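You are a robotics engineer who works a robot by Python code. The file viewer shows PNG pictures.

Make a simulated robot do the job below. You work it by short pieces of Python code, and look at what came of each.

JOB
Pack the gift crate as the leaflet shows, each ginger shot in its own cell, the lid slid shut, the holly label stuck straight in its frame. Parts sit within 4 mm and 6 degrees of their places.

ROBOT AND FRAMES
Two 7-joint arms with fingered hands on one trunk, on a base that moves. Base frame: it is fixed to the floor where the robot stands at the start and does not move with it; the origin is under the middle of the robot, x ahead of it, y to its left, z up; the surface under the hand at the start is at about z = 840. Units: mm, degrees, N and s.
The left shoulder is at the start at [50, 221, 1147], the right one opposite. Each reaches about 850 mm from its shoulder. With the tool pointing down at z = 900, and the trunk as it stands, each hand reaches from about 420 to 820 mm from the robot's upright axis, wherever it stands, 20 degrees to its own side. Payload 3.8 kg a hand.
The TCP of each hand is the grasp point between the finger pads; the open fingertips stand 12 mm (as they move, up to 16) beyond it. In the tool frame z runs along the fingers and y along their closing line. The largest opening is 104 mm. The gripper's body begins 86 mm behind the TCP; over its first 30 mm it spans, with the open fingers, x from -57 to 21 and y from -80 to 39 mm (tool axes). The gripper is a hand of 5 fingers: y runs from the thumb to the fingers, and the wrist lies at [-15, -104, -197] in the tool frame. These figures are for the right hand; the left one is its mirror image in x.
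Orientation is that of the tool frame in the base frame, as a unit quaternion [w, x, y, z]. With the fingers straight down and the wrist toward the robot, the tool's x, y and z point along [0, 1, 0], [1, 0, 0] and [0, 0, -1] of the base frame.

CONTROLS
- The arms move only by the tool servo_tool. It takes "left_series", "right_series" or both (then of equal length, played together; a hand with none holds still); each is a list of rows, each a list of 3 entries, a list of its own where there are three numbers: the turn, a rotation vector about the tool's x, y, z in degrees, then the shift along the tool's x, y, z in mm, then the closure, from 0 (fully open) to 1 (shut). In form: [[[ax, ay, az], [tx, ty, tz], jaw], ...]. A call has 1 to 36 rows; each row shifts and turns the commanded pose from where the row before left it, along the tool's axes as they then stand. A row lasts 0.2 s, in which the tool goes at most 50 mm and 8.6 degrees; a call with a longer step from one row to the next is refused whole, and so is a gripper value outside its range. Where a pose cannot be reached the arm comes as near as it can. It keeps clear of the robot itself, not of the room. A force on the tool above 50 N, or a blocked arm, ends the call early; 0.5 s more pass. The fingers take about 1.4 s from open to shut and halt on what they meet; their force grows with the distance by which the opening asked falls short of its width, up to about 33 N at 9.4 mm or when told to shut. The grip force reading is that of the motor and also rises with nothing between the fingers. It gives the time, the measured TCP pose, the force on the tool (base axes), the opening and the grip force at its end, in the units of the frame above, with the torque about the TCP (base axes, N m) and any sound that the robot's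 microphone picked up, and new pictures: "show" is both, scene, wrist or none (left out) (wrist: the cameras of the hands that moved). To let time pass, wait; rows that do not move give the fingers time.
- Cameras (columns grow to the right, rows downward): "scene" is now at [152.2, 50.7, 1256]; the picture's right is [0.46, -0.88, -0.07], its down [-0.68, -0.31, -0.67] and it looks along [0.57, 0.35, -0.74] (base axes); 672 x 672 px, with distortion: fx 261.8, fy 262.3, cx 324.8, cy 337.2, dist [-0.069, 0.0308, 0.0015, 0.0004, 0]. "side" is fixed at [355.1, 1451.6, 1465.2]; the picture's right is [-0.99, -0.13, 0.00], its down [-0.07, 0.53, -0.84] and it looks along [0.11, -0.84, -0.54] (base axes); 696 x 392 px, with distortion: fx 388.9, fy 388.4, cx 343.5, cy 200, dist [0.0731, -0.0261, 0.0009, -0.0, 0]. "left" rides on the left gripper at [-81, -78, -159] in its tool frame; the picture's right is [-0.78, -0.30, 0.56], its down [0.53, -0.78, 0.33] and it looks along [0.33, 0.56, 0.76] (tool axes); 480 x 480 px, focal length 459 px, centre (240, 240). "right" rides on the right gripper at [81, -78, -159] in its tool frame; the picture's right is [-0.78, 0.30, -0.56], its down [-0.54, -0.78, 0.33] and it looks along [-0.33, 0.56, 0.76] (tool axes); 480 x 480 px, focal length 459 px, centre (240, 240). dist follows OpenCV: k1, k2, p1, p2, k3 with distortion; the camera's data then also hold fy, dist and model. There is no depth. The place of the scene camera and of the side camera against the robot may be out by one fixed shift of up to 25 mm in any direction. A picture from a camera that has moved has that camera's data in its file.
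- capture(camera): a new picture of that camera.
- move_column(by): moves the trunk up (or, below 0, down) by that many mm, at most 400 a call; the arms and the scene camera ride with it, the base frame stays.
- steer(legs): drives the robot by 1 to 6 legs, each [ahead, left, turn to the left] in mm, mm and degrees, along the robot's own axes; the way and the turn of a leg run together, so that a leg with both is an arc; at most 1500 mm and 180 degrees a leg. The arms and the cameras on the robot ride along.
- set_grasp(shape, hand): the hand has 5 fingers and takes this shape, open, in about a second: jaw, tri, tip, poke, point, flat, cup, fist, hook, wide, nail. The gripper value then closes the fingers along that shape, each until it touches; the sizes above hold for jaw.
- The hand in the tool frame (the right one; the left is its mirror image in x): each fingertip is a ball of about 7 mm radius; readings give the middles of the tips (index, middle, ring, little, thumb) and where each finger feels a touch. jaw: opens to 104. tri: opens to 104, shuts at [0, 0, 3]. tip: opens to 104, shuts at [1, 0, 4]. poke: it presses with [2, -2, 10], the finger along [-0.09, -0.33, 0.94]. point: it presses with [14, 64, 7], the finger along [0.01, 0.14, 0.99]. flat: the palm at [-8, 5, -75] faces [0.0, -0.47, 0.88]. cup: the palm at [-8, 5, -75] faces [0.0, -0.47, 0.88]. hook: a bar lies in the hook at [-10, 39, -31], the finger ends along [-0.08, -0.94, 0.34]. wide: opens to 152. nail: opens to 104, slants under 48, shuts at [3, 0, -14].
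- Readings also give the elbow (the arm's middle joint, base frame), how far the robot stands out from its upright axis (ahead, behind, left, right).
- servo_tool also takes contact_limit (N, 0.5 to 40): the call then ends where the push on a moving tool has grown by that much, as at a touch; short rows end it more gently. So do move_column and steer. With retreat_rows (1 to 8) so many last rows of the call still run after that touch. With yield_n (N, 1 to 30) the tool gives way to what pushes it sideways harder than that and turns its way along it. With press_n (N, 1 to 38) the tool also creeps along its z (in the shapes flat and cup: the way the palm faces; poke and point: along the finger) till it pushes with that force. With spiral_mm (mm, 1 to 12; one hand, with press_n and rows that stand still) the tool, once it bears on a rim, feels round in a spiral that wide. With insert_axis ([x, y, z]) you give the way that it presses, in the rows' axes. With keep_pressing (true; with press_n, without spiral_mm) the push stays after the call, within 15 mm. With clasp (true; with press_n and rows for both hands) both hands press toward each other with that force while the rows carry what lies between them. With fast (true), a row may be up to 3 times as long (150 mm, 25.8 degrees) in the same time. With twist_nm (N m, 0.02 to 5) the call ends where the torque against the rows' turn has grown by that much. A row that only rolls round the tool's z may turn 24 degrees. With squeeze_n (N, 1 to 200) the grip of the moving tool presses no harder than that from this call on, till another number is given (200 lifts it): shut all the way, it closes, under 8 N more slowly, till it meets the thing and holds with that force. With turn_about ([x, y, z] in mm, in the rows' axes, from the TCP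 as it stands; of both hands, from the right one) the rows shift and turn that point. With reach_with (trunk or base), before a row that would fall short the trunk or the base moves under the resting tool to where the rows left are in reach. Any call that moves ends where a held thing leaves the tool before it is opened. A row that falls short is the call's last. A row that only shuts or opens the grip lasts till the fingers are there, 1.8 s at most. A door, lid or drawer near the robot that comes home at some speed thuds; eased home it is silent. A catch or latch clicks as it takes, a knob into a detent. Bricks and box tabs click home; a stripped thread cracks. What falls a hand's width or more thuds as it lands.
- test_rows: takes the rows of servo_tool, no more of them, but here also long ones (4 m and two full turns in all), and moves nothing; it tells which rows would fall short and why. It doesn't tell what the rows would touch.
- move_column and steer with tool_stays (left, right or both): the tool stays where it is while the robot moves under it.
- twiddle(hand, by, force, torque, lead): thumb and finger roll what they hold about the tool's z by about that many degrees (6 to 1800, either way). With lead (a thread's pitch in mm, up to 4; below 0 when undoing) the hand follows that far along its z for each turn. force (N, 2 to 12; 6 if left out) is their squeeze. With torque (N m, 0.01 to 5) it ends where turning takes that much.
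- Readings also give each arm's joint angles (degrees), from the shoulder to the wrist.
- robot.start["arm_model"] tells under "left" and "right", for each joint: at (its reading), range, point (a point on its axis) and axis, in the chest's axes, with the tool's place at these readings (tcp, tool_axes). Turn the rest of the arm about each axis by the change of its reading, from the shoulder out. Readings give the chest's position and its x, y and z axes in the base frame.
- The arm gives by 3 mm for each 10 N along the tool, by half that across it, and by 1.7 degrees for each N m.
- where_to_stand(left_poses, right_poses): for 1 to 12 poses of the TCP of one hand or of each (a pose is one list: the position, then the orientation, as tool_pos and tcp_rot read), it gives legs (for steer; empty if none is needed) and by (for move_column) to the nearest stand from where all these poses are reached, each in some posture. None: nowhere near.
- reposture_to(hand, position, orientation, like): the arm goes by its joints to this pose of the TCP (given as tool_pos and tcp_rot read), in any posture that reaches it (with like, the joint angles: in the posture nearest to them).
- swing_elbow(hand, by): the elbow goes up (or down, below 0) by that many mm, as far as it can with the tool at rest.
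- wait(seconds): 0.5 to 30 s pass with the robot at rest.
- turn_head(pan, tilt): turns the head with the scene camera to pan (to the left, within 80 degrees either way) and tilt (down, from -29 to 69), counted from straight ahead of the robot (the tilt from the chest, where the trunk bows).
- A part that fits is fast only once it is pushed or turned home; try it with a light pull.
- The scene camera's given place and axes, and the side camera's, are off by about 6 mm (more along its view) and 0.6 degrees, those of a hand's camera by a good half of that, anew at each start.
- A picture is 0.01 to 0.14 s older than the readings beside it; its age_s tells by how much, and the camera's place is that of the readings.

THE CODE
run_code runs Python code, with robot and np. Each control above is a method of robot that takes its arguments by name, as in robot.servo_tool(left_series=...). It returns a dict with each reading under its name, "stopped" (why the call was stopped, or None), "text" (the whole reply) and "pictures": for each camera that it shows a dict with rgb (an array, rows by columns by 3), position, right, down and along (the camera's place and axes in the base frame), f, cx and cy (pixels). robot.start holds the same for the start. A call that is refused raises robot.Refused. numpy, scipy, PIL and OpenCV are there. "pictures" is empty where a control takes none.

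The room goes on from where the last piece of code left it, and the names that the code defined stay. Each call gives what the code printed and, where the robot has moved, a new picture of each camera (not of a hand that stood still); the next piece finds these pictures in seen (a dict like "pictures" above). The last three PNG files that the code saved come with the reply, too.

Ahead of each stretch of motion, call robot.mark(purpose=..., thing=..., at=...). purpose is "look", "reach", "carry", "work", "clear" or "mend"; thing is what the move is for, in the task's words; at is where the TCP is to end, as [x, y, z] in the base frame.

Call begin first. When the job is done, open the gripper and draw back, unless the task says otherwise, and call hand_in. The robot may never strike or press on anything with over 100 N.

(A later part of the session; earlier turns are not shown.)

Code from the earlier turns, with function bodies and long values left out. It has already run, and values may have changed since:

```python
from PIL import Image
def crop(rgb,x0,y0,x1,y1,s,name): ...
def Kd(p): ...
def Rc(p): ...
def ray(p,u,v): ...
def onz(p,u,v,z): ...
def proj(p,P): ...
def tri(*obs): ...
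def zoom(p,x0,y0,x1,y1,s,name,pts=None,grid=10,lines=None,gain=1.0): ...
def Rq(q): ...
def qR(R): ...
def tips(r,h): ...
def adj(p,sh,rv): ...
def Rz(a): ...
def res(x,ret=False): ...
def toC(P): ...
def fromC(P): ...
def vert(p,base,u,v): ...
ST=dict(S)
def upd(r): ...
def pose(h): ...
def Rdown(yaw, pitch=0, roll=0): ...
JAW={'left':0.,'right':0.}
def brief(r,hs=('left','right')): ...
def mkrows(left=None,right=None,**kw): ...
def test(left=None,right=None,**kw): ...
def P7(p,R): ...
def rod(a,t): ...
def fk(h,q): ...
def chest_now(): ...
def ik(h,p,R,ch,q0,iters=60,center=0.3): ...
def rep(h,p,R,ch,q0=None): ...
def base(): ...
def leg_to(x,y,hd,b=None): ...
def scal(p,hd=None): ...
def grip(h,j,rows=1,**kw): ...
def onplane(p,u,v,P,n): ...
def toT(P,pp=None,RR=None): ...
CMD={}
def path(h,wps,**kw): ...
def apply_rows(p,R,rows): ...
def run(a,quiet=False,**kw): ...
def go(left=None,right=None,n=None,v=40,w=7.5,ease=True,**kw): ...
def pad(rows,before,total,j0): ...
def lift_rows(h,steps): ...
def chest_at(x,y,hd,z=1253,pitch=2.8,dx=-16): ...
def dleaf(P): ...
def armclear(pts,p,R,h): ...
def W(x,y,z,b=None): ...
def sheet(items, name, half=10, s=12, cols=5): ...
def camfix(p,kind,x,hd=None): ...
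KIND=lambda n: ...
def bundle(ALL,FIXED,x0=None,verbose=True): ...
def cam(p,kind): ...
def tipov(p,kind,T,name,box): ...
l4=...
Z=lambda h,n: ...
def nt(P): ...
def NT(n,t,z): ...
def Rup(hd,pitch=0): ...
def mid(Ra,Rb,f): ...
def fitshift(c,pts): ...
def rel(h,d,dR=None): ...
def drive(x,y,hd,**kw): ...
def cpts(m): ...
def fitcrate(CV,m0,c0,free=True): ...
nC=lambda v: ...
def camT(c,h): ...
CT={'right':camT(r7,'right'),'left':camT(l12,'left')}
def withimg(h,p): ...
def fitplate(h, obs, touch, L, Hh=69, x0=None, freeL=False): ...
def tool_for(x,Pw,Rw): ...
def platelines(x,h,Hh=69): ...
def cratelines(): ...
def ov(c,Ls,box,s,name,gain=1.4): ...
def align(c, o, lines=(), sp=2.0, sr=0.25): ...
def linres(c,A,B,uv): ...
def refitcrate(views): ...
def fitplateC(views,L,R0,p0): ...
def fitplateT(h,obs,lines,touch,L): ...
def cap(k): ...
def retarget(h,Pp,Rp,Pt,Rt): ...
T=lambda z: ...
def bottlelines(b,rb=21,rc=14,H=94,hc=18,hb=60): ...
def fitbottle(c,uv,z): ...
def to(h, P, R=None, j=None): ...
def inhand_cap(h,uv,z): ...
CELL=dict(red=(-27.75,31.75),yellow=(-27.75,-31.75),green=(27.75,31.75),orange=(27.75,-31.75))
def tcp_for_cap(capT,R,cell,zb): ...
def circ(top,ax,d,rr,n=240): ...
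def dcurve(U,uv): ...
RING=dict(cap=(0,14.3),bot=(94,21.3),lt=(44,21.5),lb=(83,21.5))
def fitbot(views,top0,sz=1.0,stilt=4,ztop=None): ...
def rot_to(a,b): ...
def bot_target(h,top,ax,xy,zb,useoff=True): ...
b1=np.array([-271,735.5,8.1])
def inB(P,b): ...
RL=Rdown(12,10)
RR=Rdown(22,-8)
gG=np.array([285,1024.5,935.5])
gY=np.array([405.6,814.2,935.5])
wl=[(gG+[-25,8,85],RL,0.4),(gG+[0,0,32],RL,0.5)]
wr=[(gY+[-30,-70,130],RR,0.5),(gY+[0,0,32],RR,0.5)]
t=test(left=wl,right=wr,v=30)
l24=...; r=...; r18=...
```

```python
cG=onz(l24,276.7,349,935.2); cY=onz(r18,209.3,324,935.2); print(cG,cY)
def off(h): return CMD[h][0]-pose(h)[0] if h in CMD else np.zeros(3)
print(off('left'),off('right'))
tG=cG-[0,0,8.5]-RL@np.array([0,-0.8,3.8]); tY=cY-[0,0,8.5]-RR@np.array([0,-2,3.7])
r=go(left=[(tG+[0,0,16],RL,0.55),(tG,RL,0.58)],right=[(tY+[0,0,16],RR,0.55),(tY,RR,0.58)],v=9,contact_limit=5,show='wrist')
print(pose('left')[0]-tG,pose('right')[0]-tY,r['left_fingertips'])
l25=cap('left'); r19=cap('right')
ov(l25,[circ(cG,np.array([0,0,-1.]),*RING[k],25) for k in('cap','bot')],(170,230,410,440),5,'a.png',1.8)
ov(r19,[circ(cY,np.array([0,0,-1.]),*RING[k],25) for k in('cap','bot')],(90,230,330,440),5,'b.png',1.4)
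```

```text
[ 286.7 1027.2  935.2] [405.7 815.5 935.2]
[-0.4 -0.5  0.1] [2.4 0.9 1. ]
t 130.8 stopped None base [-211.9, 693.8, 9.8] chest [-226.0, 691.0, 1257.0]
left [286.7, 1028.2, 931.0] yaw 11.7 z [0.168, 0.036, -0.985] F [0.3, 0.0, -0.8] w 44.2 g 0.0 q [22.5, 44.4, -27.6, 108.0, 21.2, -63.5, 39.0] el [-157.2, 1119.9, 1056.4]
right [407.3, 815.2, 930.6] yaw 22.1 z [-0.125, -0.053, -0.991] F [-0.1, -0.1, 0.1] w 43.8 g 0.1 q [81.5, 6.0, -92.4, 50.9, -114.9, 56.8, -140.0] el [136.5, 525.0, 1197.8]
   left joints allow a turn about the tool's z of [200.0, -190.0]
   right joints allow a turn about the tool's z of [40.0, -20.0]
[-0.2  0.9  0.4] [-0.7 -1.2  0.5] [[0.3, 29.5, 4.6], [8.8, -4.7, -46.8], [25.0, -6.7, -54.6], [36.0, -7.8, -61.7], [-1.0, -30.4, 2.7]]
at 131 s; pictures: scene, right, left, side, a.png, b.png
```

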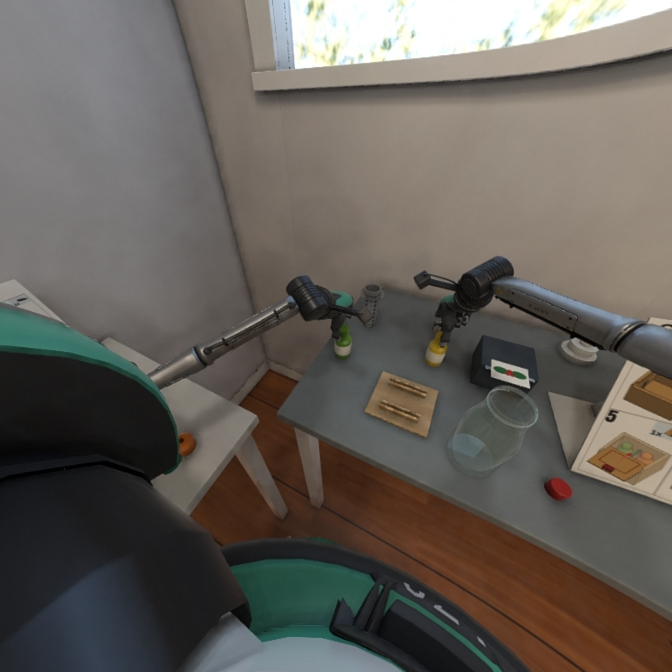

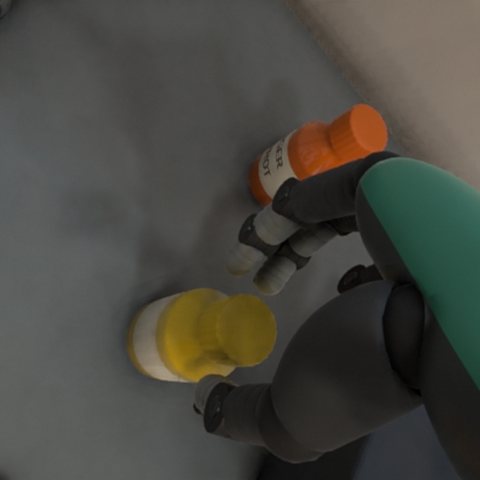

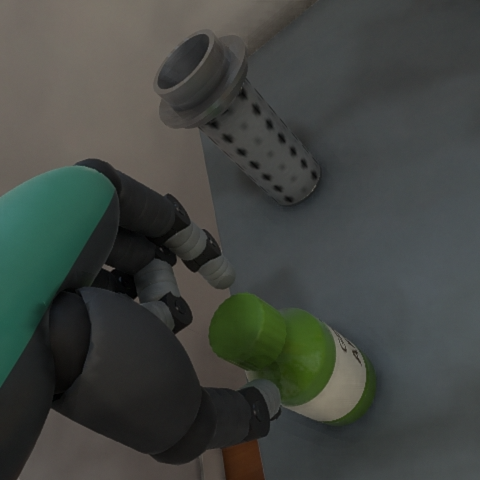

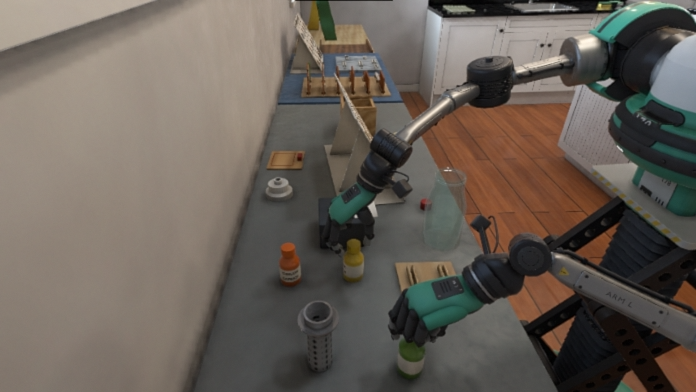

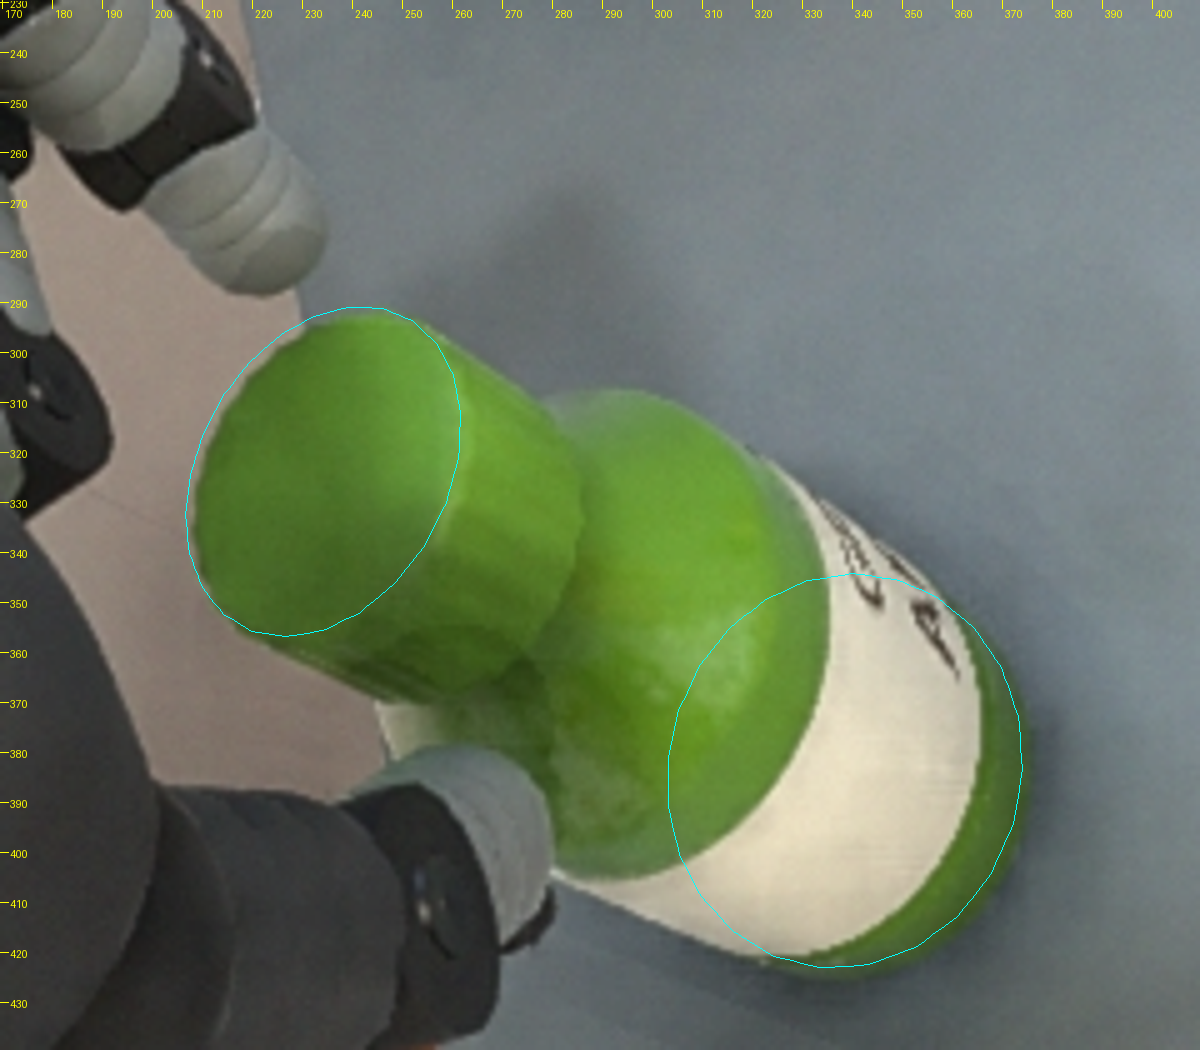

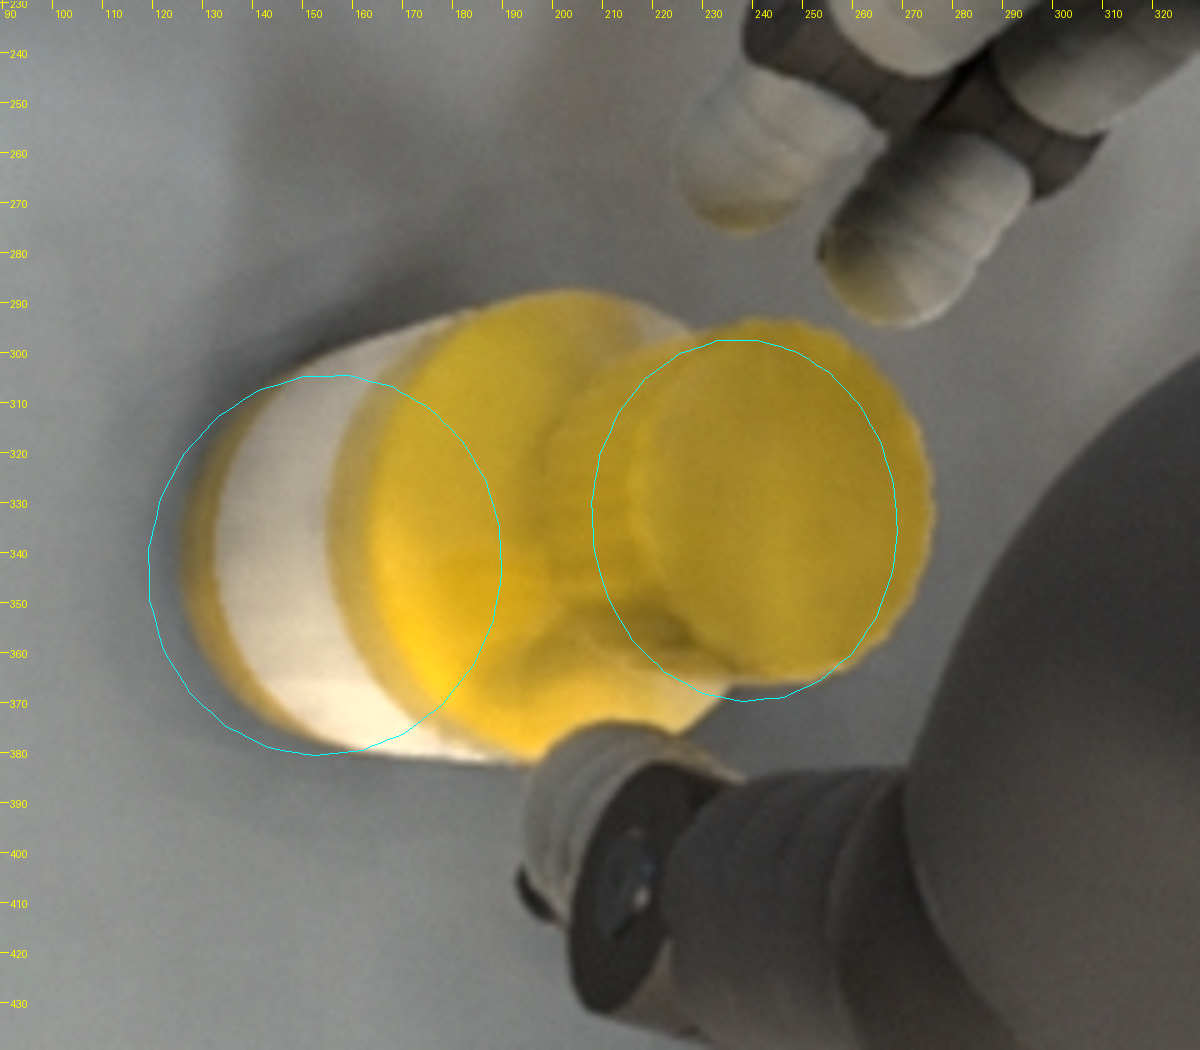

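```python
cl=inhand_cap('left',(235.3,325),-4.4); cr_=inhand_cap('right',(245.5,329.7),-4.6); print(cl,cr_)
axl=RL.T@np.array([0,0,-1.]); print('left cap axis at tip level',cl+axl*8.4)
if abs(cl[0])<1.3:
    r=run(dict(left_series=[[[0,0,0],[0,0,0],1.0]]*4,right_series=[[[0,0,0],[0,0,0],1.0]]*4),squeeze_n=11,show='wrist'); print(r['left_fingertips'],r['right_fingertips'])
    l26=cap('left'); r20=cap('right')
    zoom(l26,170,230,410,440,5,'a.png',gain=1.8); zoom(r20,90,230,330,440,5,'b.png',gain=1.4)
```

```text
[-2.6  1.2 -4.4] [-0.8 -2.7 -4.6]
left cap axis at tip level [-2.6 -0.3  3.9]
at 131 s; pictures: none, as the robot has not moved
```

```python
c2=camT(l25,'left'); print(c2['position'],CT['left']['position'],camT(r19,'right')['position'],CT['right']['position'])
T_=np.array(ST['left_fingertips'])[[0,4]]
print(proj(CT['left'],T_),proj(c2,T_))
for c in (CT['left'],c2):
    a=onplane(c,220.5,274.2,[0,0,4.6],[0,0,1]); b=onplane(c,261,398,[0,0,2.7],[0,0,1]); k=onplane(c,235.3,325,[0,0,-4.4],[0,0,1])+axl*8.2
    print(a,b,k,'cap off the line',k[0]-(a[0]+b[0])/2)
cc=dict(c2); cc['rgb']=l25['rgb']; Ls=[]
for t,rad in zip(T_,(7,7.5)):
    d=t-cc['position']; d/=np.linalg.norm(d); Ls.append(circ(t,d,0,rad,30))
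ov(cc,Ls,(190,240,310,430),6,'a.png',1.8)
```

```text
[ -84.2  -79.2 -159.1] [ -85.8  -77.8 -159.3] [  81.9  -75.  -157.8] [  82.1  -78.3 -157.1]
[[223.9 278.1]
 [265.7 402.2]] [[224.  273.1]
 [266.  396.3]]
[ 1.4 32.3  4.6] [  0.4 -28.1   2.7] [-2.6 -0.3  3.7] cap off the line -3.476380890277426
[ 2.2 30.   4.6] [  1.3 -30.1   2.7] [-1.7 -2.4  3.7] cap off the line -3.4533995323652107
at 131 s; pictures: a.png
```

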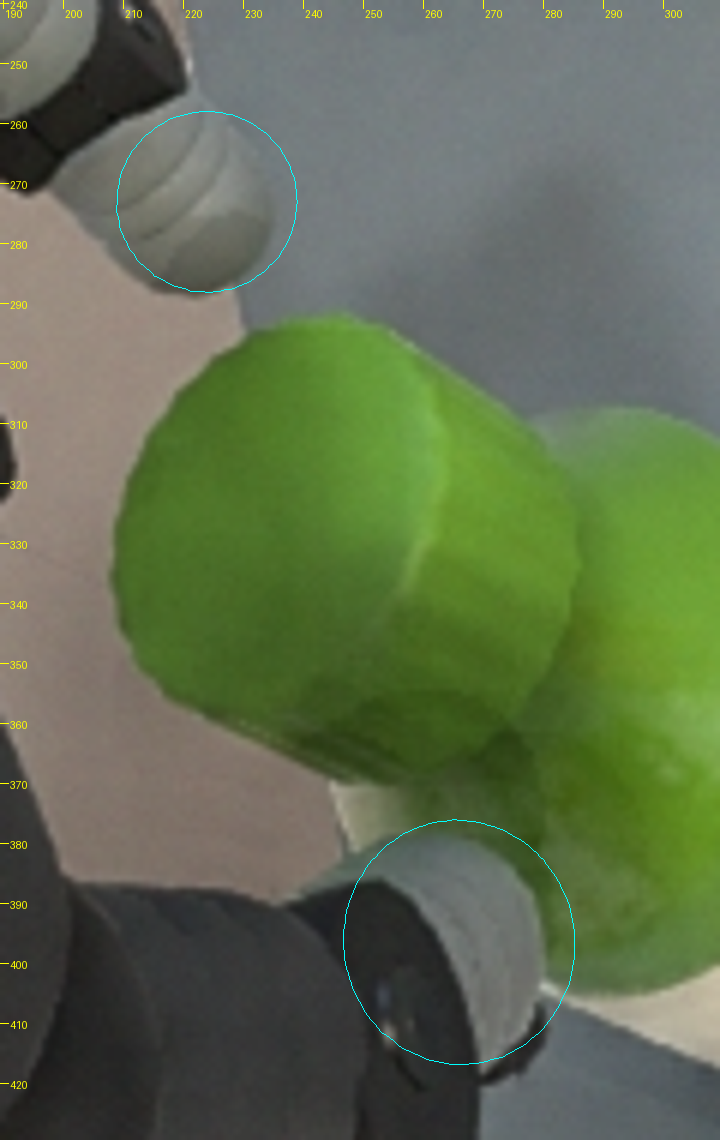

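```python
a=dict(left_series=[[[0,0,0],[-3.0,-1.0,0],0.6]]+[[[0,0,0],[0,0,0],0.6]]+[[[0,0,0],[0,0,0],1.0]]*4,right_series=[[[0,0,0],[0,0,0],0.6]]*2+[[[0,0,0],[0,0,0],1.0]]*4)
r=run(a,squeeze_n=11,show='wrist'); print(r['left_fingertips'],r['right_fingertips'])
l26=cap('left'); r20=cap('right')
zoom(l26,170,230,410,440,5,'a.png',gain=1.8); zoom(r20,90,230,330,440,5,'b.png',gain=1.4)
```

```text
t 133.6 stopped None base [-211.9, 693.8, 9.8] chest [-226.0, 691.1, 1257.0]
left [285.7, 1025.2, 930.3] yaw 11.7 z [0.166, 0.034, -0.985] F [-0.6, 0.4, 0.2] w 27.1 g 11.0 q [22.5, 44.1, -27.8, 108.1, 20.8, -63.8, 39.3] el [-156.9, 1123.2, 1057.7]
right [407.2, 815.2, 930.9] yaw 22.1 z [-0.126, -0.052, -0.991] F [0.5, 0.2, 0.4] w 21.5 g 7.7 q [81.6, 6.1, -92.3, 51.0, -114.9, 56.8, -140.0] el [136.5, 525.0, 1197.8]
   left_mean force [-0.08, -0.02, 0.0]
   left_touch [[-0.2, 12.7, 3.1], None, None, None, [-0.9, -16.1, 3.9]]
   right_mean force [-0.14, 0.07, 0.2]
   right_touch [[4.4, 12.4, 4.6], [-6.3, 13.3, 5.2], None, None, [0.1, -15.0, 2.1]]
   left joints allow a turn about the tool's z of [200.0, -190.0]
   right joints allow a turn about the tool's z of [40.0, -20.0]
[[-0.7, 18.2, 2.9], [8.7, -3.7, -58.2], [24.9, -6.5, -65.1], [35.7, -7.0, -69.5], [0.5, -20.7, 2.9]] [[8.1, 15.9, 4.1], [-9.3, 17.5, 4.1], [-25.1, -5.1, -64.1], [-35.9, -6.3, -69.4], [-0.2, -21.0, 3.2]]
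at 134 s; pictures: scene, right, left, side, a.png, b.png
```

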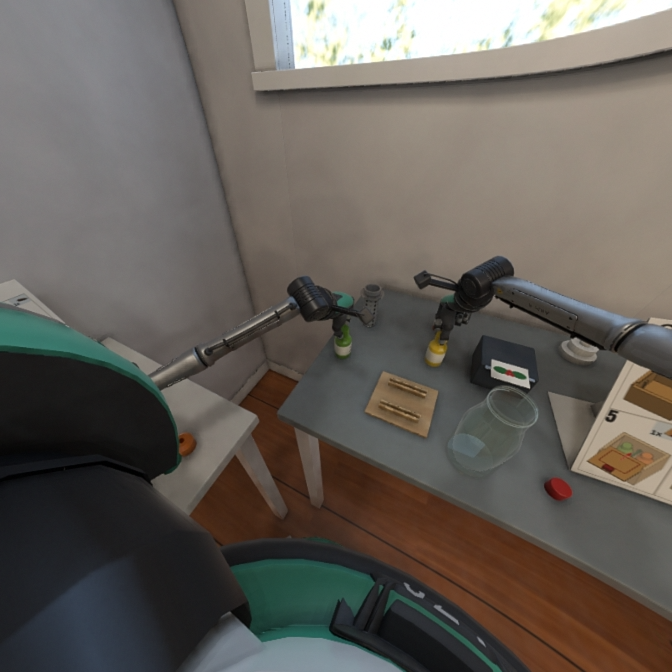

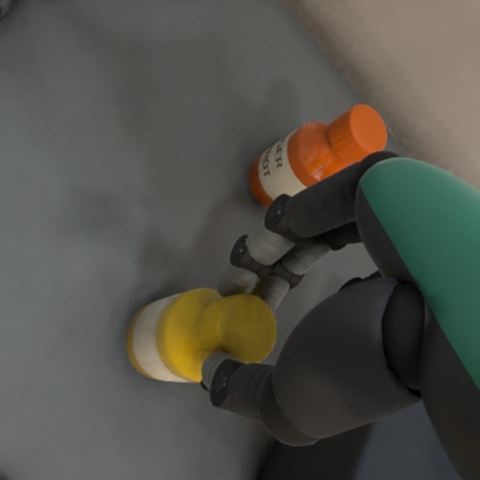

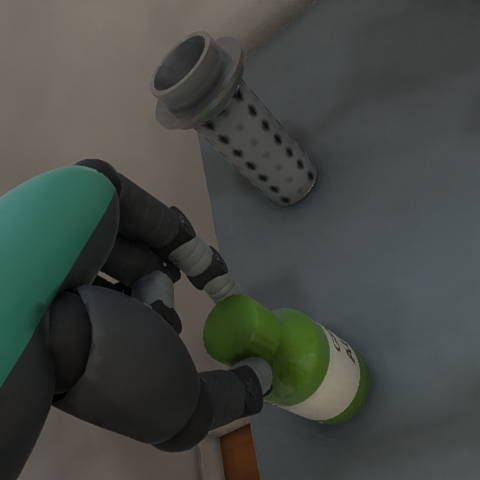

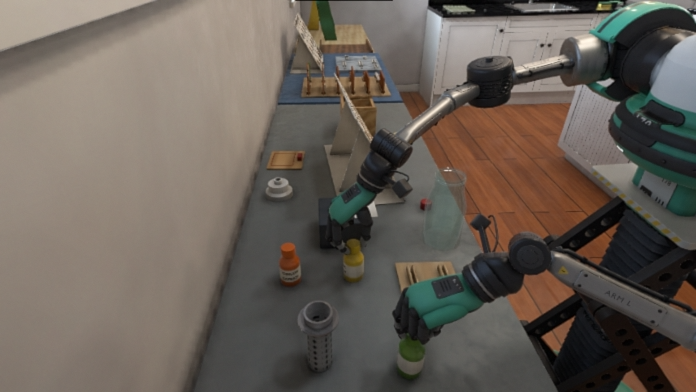

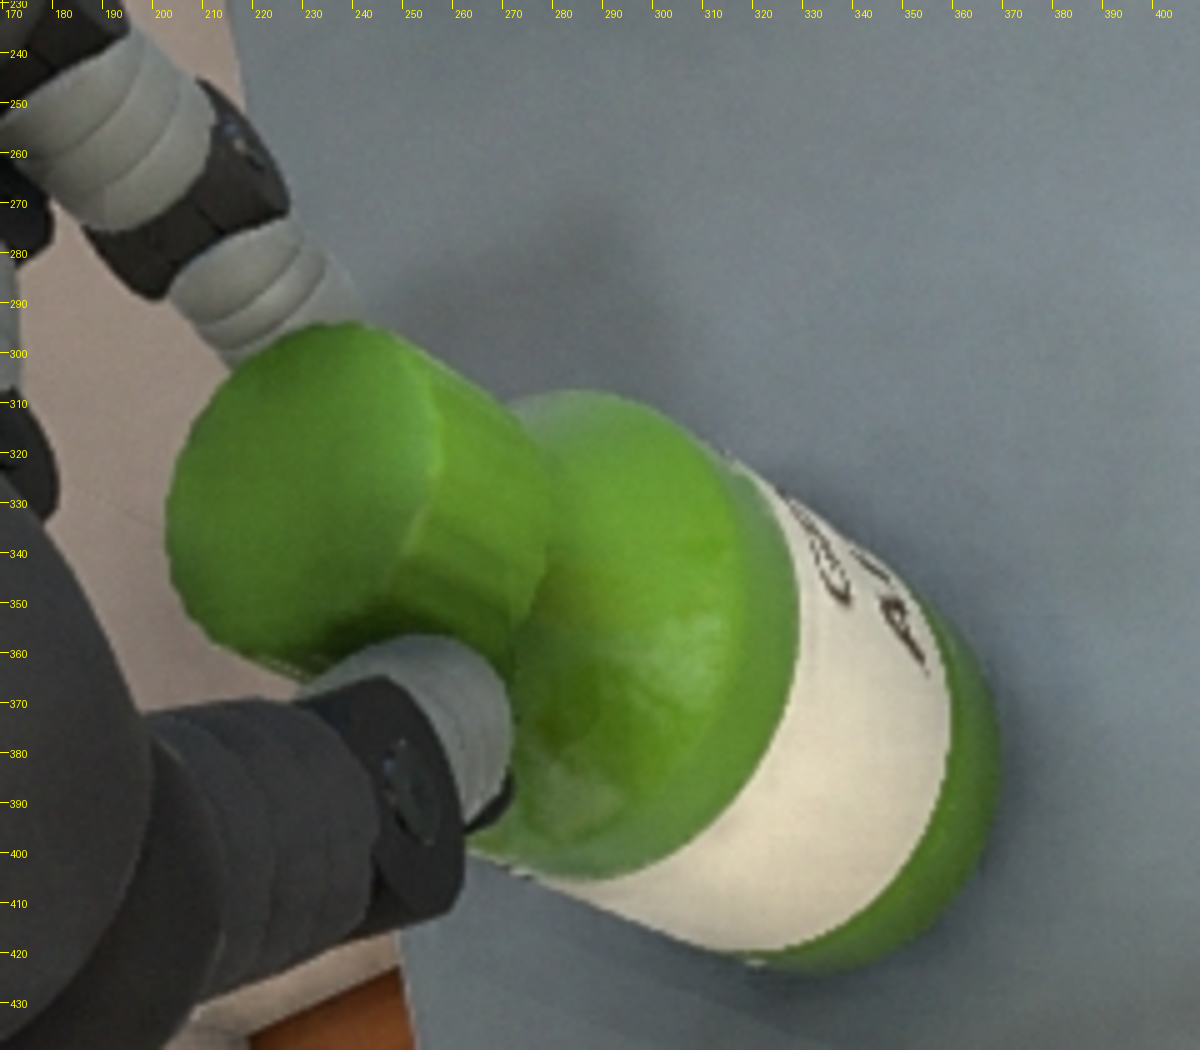

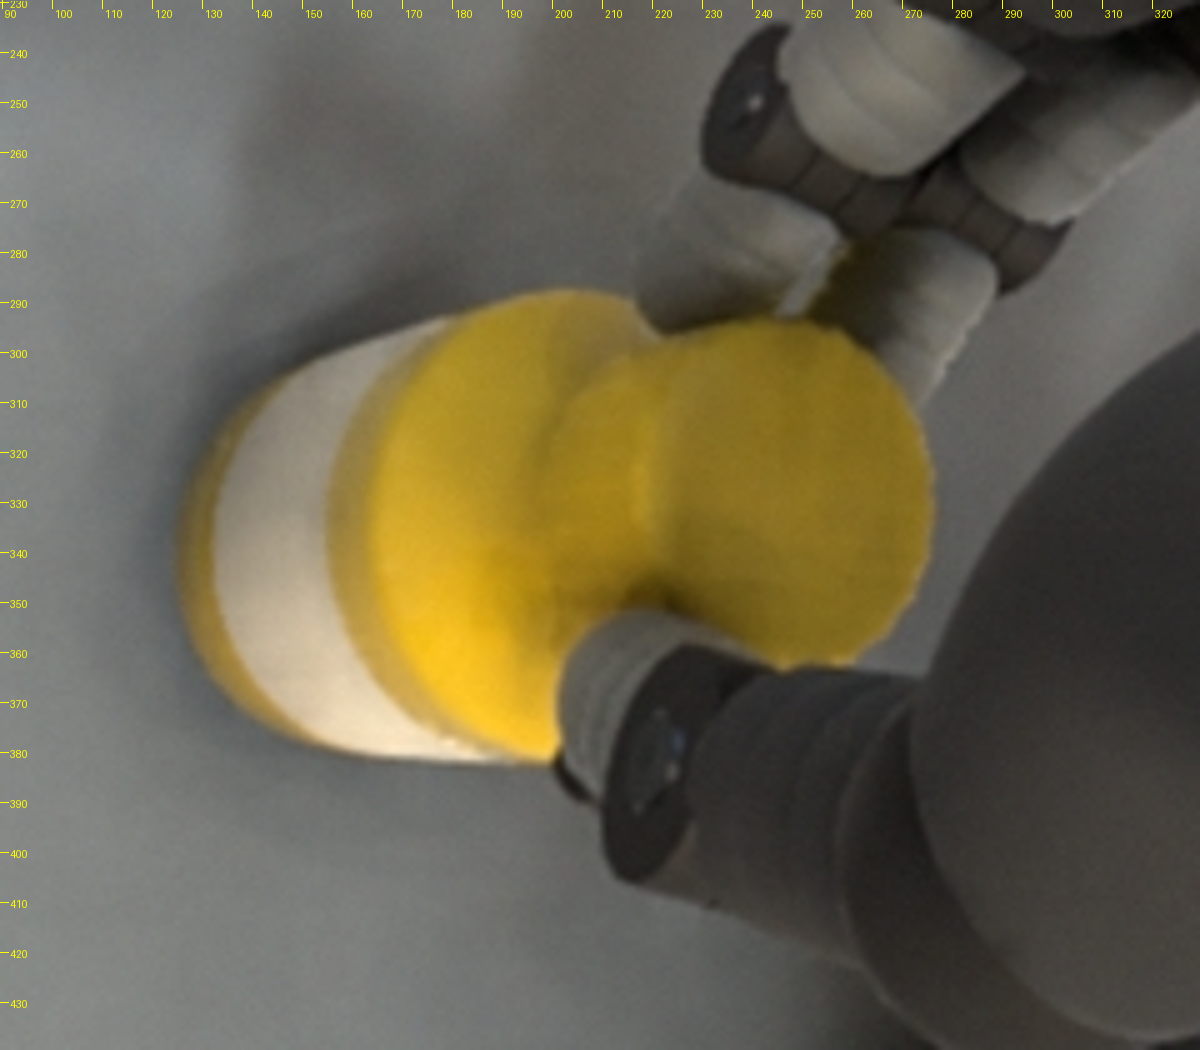

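```python
robot.mark(purpose='carry',thing='green and yellow ginger shots',at=list(map(float,W(500,250,1130))))
a=dict(left_series=lift_rows('left',[3,6,6])[0],right_series=lift_rows('right',[3,6,6])[0])
r=run(a,show='wrist')
l27=cap('left'); r21=cap('right')
def side_by(pics,box,name,s=3,gain=1.6):
    x0,y0,x1,y1=box; A=np.hstack([np.clip(p['rgb'][y0:y1,x0:x1]*gain,0,255).astype(np.uint8) for p in pics]); Image.fromarray(A).resize((int(A.shape[1]*s),int(A.shape[0]*s)),Image.BICUBIC).save(name)
side_by([l26,l27],(180,250,390,440),'a.png',gain=1.8); side_by([r20,r21],(100,250,310,440),'b.png',gain=1.4)
wl=[(gG+[-15,0,110],Rdown(20,10)),(W(500,255,1130),Rdown(35,10))]
wr=[(gY+[-8,-10,110],Rdown(24,-8)),(W(560,-10,1128),Rdown(26,-8)),(W(520,-170,1130),Rdown(26,-8))]
test(left=wl,right=wr,v=26)
```

```text
t 134.8 stopped None base [-211.9, 693.8, 9.8] chest [-225.5, 691.2, 1257.0]
left [287.4, 1023.9, 944.3] yaw 11.7 z [0.168, 0.036, -0.985] F [0.3, -0.1, -1.1] w 27.1 g 10.9 q [23.4, 44.5, -27.2, 109.5, 21.9, -65.7, 39.0] el [-155.0, 1123.5, 1062.4]
right [409.0, 816.0, 945.7] yaw 22.1 z [-0.126, -0.052, -0.991] F [-0.6, 0.6, -0.1] w 21.2 g 10.6 q [83.0, 6.6, -91.8, 52.0, -114.2, 58.3, -140.2] el [137.4, 521.9, 1205.6]
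   left_touch [[0.6, 12.7, 2.5], None, None, None, [-1.0, -16.0, 2.9]]
   right_touch [[5.0, 11.8, 4.5], [-7.1, 12.6, 5.3], None, None, [-0.4, -15.2, 1.9]]
   left joints allow a turn about the tool's z of [200.0, -190.0]
   right joints allow a turn about the tool's z of [40.0, -20.0]
every row is in reach
left fingertips at the last pose, as now bent (base frame): [[253.0, 1041.0, 1130.0], [221.0, 1031.0, 1187.0], [209.0, 1042.0, 1193.0], [201.0, 1051.0, 1199.0], [221.0, 1019.0, 1123.0]]
right fingertips at the last pose, as now bent (base frame): [[339.0, 629.0, 1125.0], [348.0, 614.0, 1124.0], [344.0, 594.0, 1196.0], [349.0, 583.0, 1202.0], [311.0, 605.0, 1131.0]]
at 135 s; pictures: scene, right, left, side, a.png, b.png
```

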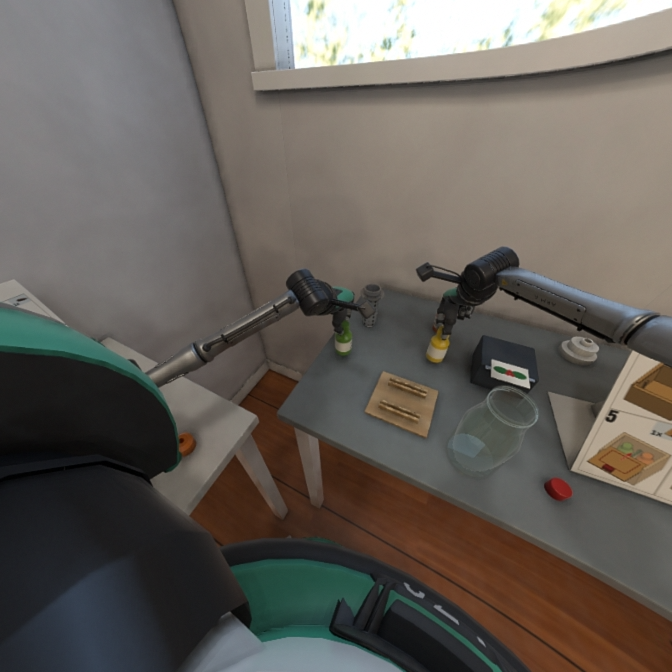

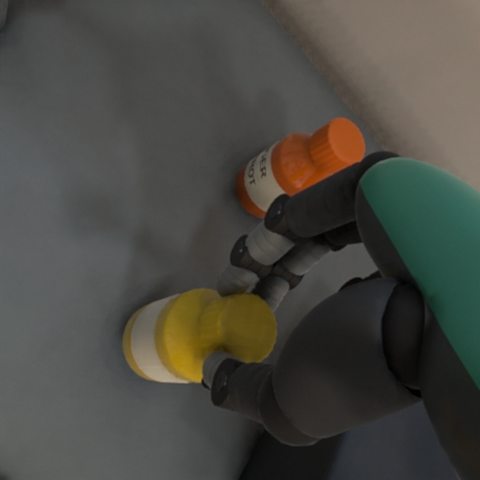

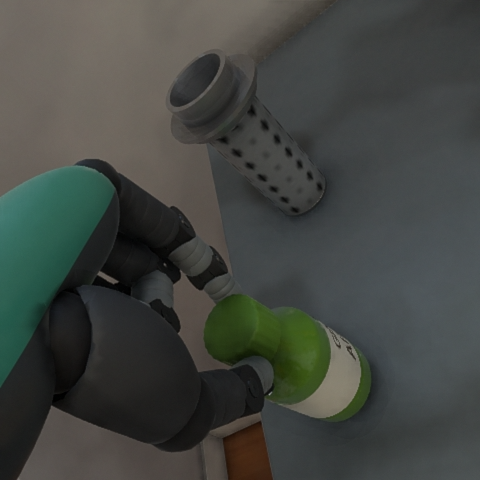

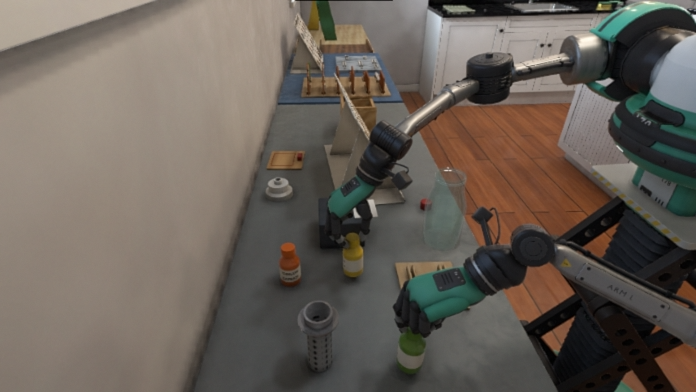

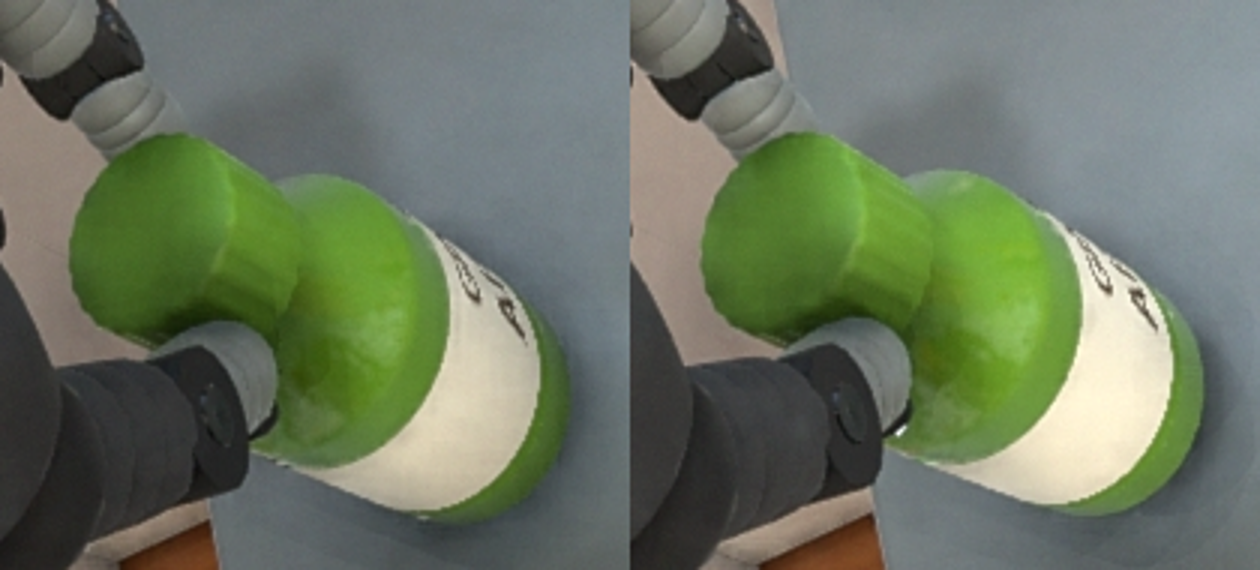

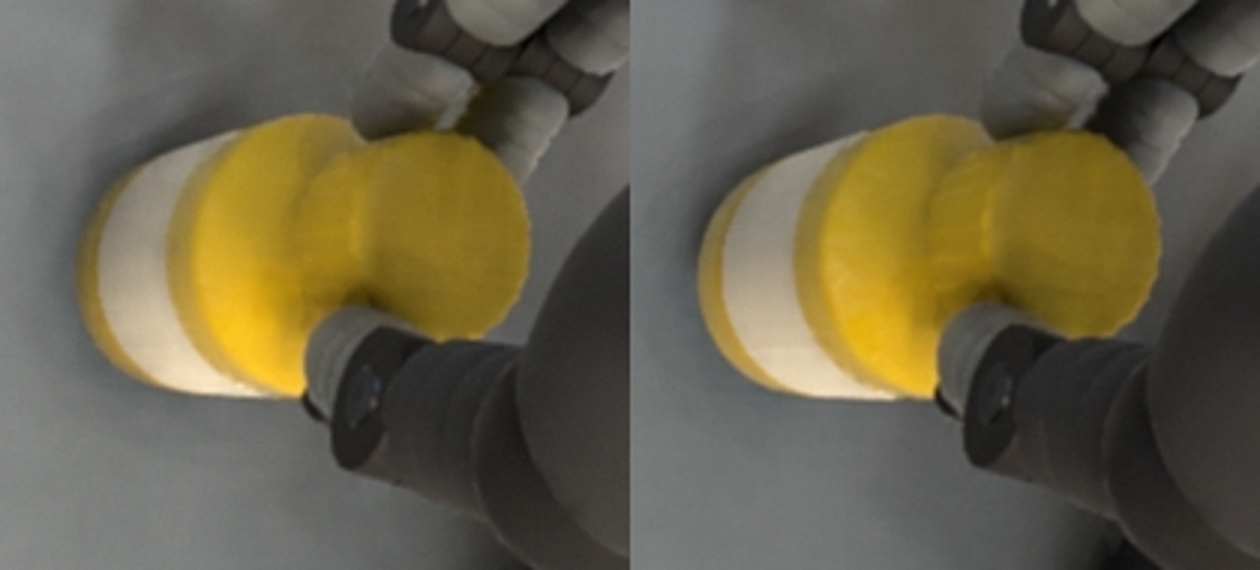

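```python
r=go(left=wl,right=wr,v=26,show='wrist')
l28=cap('left'); r22=cap('right')
side_by([l27,l28],(180,250,390,440),'a.png',gain=1.8); side_by([r21,r22],(100,250,310,440),'b.png',gain=1.4)
qL1=np.array(ST['left_joint angles']); qR1=np.array(ST['right_joint angles'])
for b in [(-60,-130,9),(-40,-260,9),(-50,-220,15),(-30,-330,9)]:
    ch=chest_at(*b); print(b,'legs',inB((320,-320,0),b))
    for z in (940,1065):
        rep('left',fromC([*CELL['green'],z-841]),Rdown(60,10),ch,qL1); rep('right',fromC([*CELL['yellow'],z-841]),Rdown(56,-8),ch,qR1)
```

```text
t 138.5 stopped None base [-211.9, 693.8, 9.8] chest [-224.7, 690.3, 1256.6]
left [237.9, 1031.0, 1129.9] yaw 34.9 z [0.149, 0.1, -0.984] F [1.0, 0.7, -1.4] w 27.0 g 11.1 q [43.3, 41.1, -23.6, 123.8, 20.5, -109.6, 52.7] el [-86.3, 1122.6, 1101.5]
right [328.0, 614.8, 1130.5] yaw 26.1 z [-0.127, -0.06, -0.99] F [0.5, 0.1, -0.5] w 21.2 g 11.2 q [96.6, 52.5, -81.1, 102.8, -101.1, 77.1, -145.3] el [83.3, 302.0, 1272.5]
   left_touch [[0.0, 13.7, 2.8], None, None, None, [0.0, -16.2, 3.4]]
   right_touch [[5.8, 11.9, 3.7], [-7.2, 13.2, 4.9], None, None, [0.0, -15.6, 2.6]]
   left joints allow a turn about the tool's z of [230.0, -10.0]
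   right joints allow a turn about the tool's z of [140.0, -20.0]
(-60, -130, 9) legs [ 345.6 -247.1    0. ]
left [500.  24. 940.] err 0.0 margin 10 [  47.1   -2.5  -45.5   71.3  -19.2 -104.6   83.3] elbow [ 149.3   92.7 1057.6] wrist [ 418.5  -87.7 1116.2]
right [458. -49. 940.] err 0.0 margin 9 [  89.9   26.7 -102.7   85.8  -99.9   47.8 -163.3] elbow [ 284.4 -406.1 1230.8] wrist [ 427.5 -120.7 1150. ]
left [ 500.   24. 1065.] err 15.9 margin 0 [  58.7   -2.4  -44.    77.3  -14.2 -115.    75.6] elbow [ 183.7   99.3 1106. ] wrist [ 418.4  -87.8 1241.4]
right [ 458.  -49. 1065.] err 0.0 margin 7 [  97.1   28.8  -91.7   88.8  -93.3   62.2 -165.4] elbow [ 282.1 -416.2 1270.5] wrist [ 427.5 -120.7 1275. ]
(-40, -260, 9) legs [ 346.2 -115.6    0. ]
left [500.  24. 940.] err 0.0 margin 17 [ 34.7   6.8 -27.4  87.  -25.6 -98.1  67.1] elbow [ 119.9   10.3 1017.8] wrist [ 418.5  -87.7 1116.2]
right [458. -49. 940.] err 0.0 margin 14 [  88.2    3.4 -101.5   66.7 -100.1   49.9 -158.4] elbow [ 304.4 -417.7 1221.7] wrist [ 427.5 -120.7 1150. ]
left [ 500.   24. 1065.] err 0.0 margin 0 [  53.7   17.3  -38.8   92.4   -5.7 -114.7   69.9] elbow [ 170.3   67.3 1090.2] wrist [ 418.5  -87.7 1241.2]
right [ 458.  -49. 1065.] err 0.0 margin 12 [  98.2    5.4  -93.5   70.1  -93.5   61.5 -160. ] elbow [ 306.5 -427.  1277.3] wrist [ 427.5 -120.7 1275. ]
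(-50, -220, 15) legs [ 331.5 -192.4    0. ]
left [500.  24. 940.] err 0.0 margin 15 [ 47.6   4.4 -46.5  75.2 -13.4 -99.5  79. ] elbow [ 128.7   57.4 1057.9] wrist [ 418.5  -87.7 1116.2]
right [458. -49. 940.] err 0.0 margin 18 [  90.3   19.5 -103.5   80.4 -102.8   48.7 -153.6] elbow [ 323.  -422.1 1232.1] wrist [ 427.5 -120.7 1150. ]
left [ 500.   24. 1065.] err 0.0 margin 3 [  70.2   12.9  -61.    81.    13.2 -111.6   85.1] elbow [ 169.6  108.9 1152.8] wrist [ 418.5  -87.7 1241.2]
right [ 458.  -49. 1065.] err 0.0 margin 15 [  99.    21.7  -94.3   83.5  -95.2   61.7 -156.6] elbow [ 322.3 -432.8 1279.5] wrist [ 427.5 -120.7 1275. ]
(-30, -330, 9) legs [347.3 -44.9   0. ]
left [500.  24. 940.] err 0.0 margin 19 [ 34.4  18.6 -27.   90.4 -15.2 -95.8  67.4] elbow [ 113.7   -1.9 1025.7] wrist [ 418.5  -87.7 1116.2]
right [458. -49. 940.] err 0.0 margin 9 [  84.8  -12.2  -98.3   47.6  -99.6   51.8 -163.1] elbow [ 286.6 -412.6 1208.4] wrist [ 427.5 -120.7 1150. ]
left [ 500.   24. 1065.] err 0.0 margin 7 [  66.4   39.2  -57.2   95.8   21.4 -107.6   83.7] elbow [ 154.1   90.  1157.9] wrist [ 418.5  -87.7 1241.2]
right [ 458.  -49. 1065.] err 0.0 margin 9 [  97.1  -10.1  -92.3   52.2  -93.    62.3 -162.8] elbow [ 293.7 -421.6 1271.3] wrist [ 427.5 -120.7 1275. ]
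at 138 s; pictures: scene, right, left, side, a.png, b.png
```

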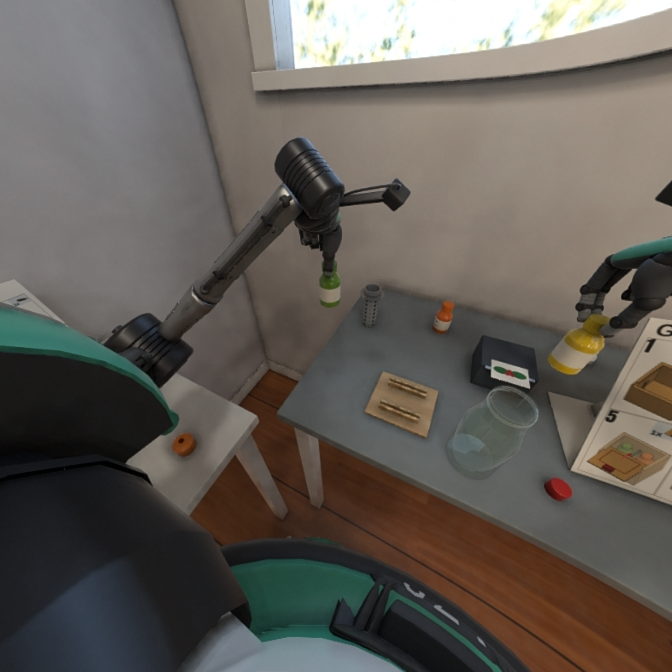

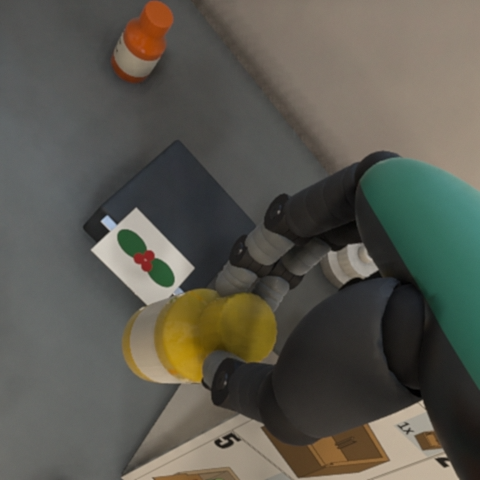

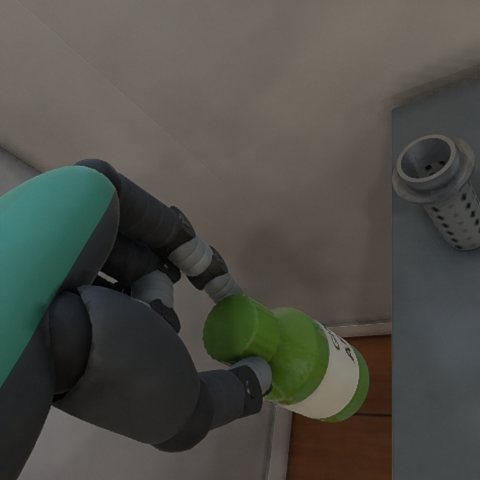

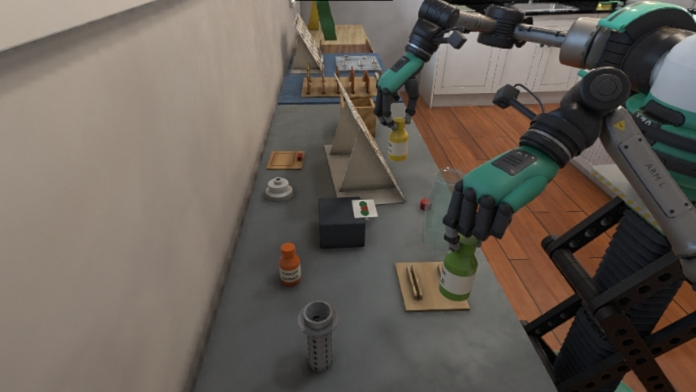

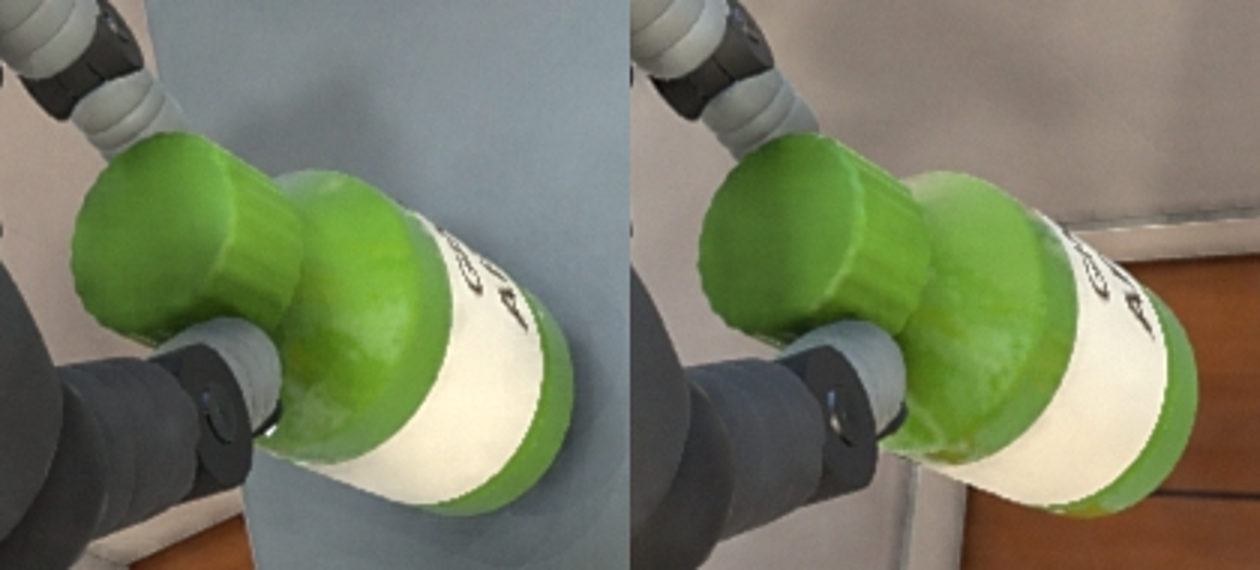

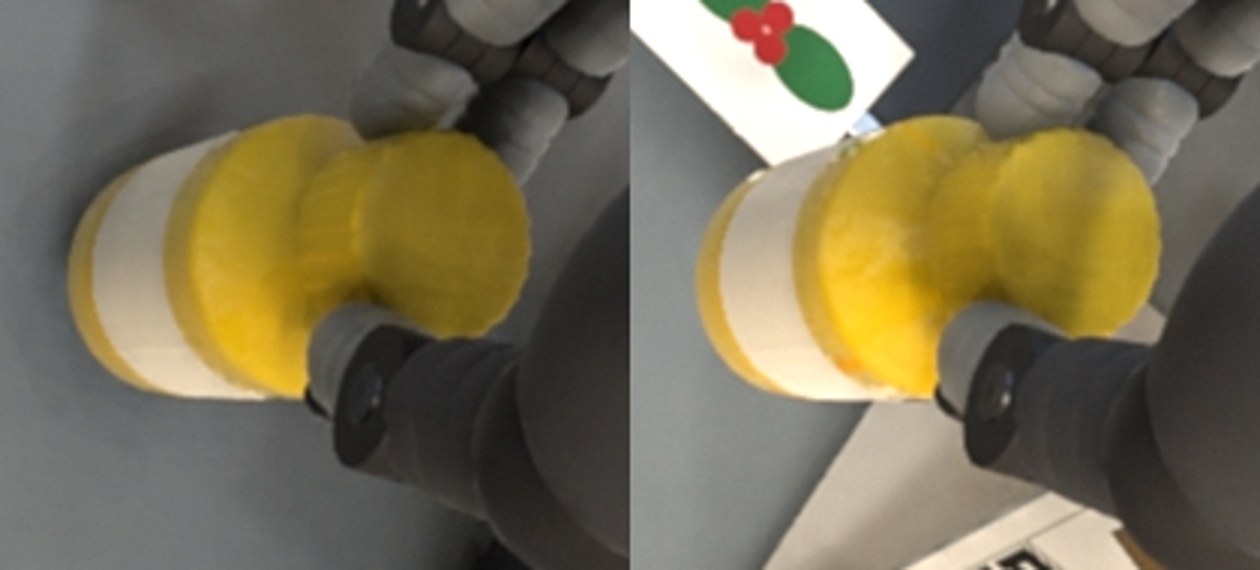

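```python
robot.mark(purpose='carry',thing='green and yellow ginger shots',at=list(map(float,W(500,255,1130,(-55,-215,15)))))
r=drive(-58,-205,15)
```

```text
t 144.2 stopped None base [-49.6, -255.4, 14.3] chest [-70.3, -261.9, 1258.4]
left [362.8, 114.7, 1130.2] yaw 39.6 z [0.138, 0.116, -0.984] F [0.3, -0.3, -2.1] w 24.2 g 10.9 q [43.3, 41.1, -23.6, 123.8, 20.5, -109.7, 52.7] el [31.3, 185.9, 1101.6]
right [488.1, -292.4, 1131.2] yaw 30.9 z [-0.121, -0.067, -0.99] F [0.7, -0.5, -0.5] w 21.2 g 11.3 q [96.6, 52.4, -81.1, 102.8, -101.1, 77.1, -145.2] el [270.2, -622.8, 1274.8]
   left_touch [[-0.1, 13.7, 2.4], None, None, None, [-1.4, -15.0, 3.8]]
   right_touch [[6.2, 12.0, 3.7], [-8.2, 12.1, 2.9], None, None, [-0.3, -15.3, 2.0]]
at 144 s; pictures: scene, right, left, side
```

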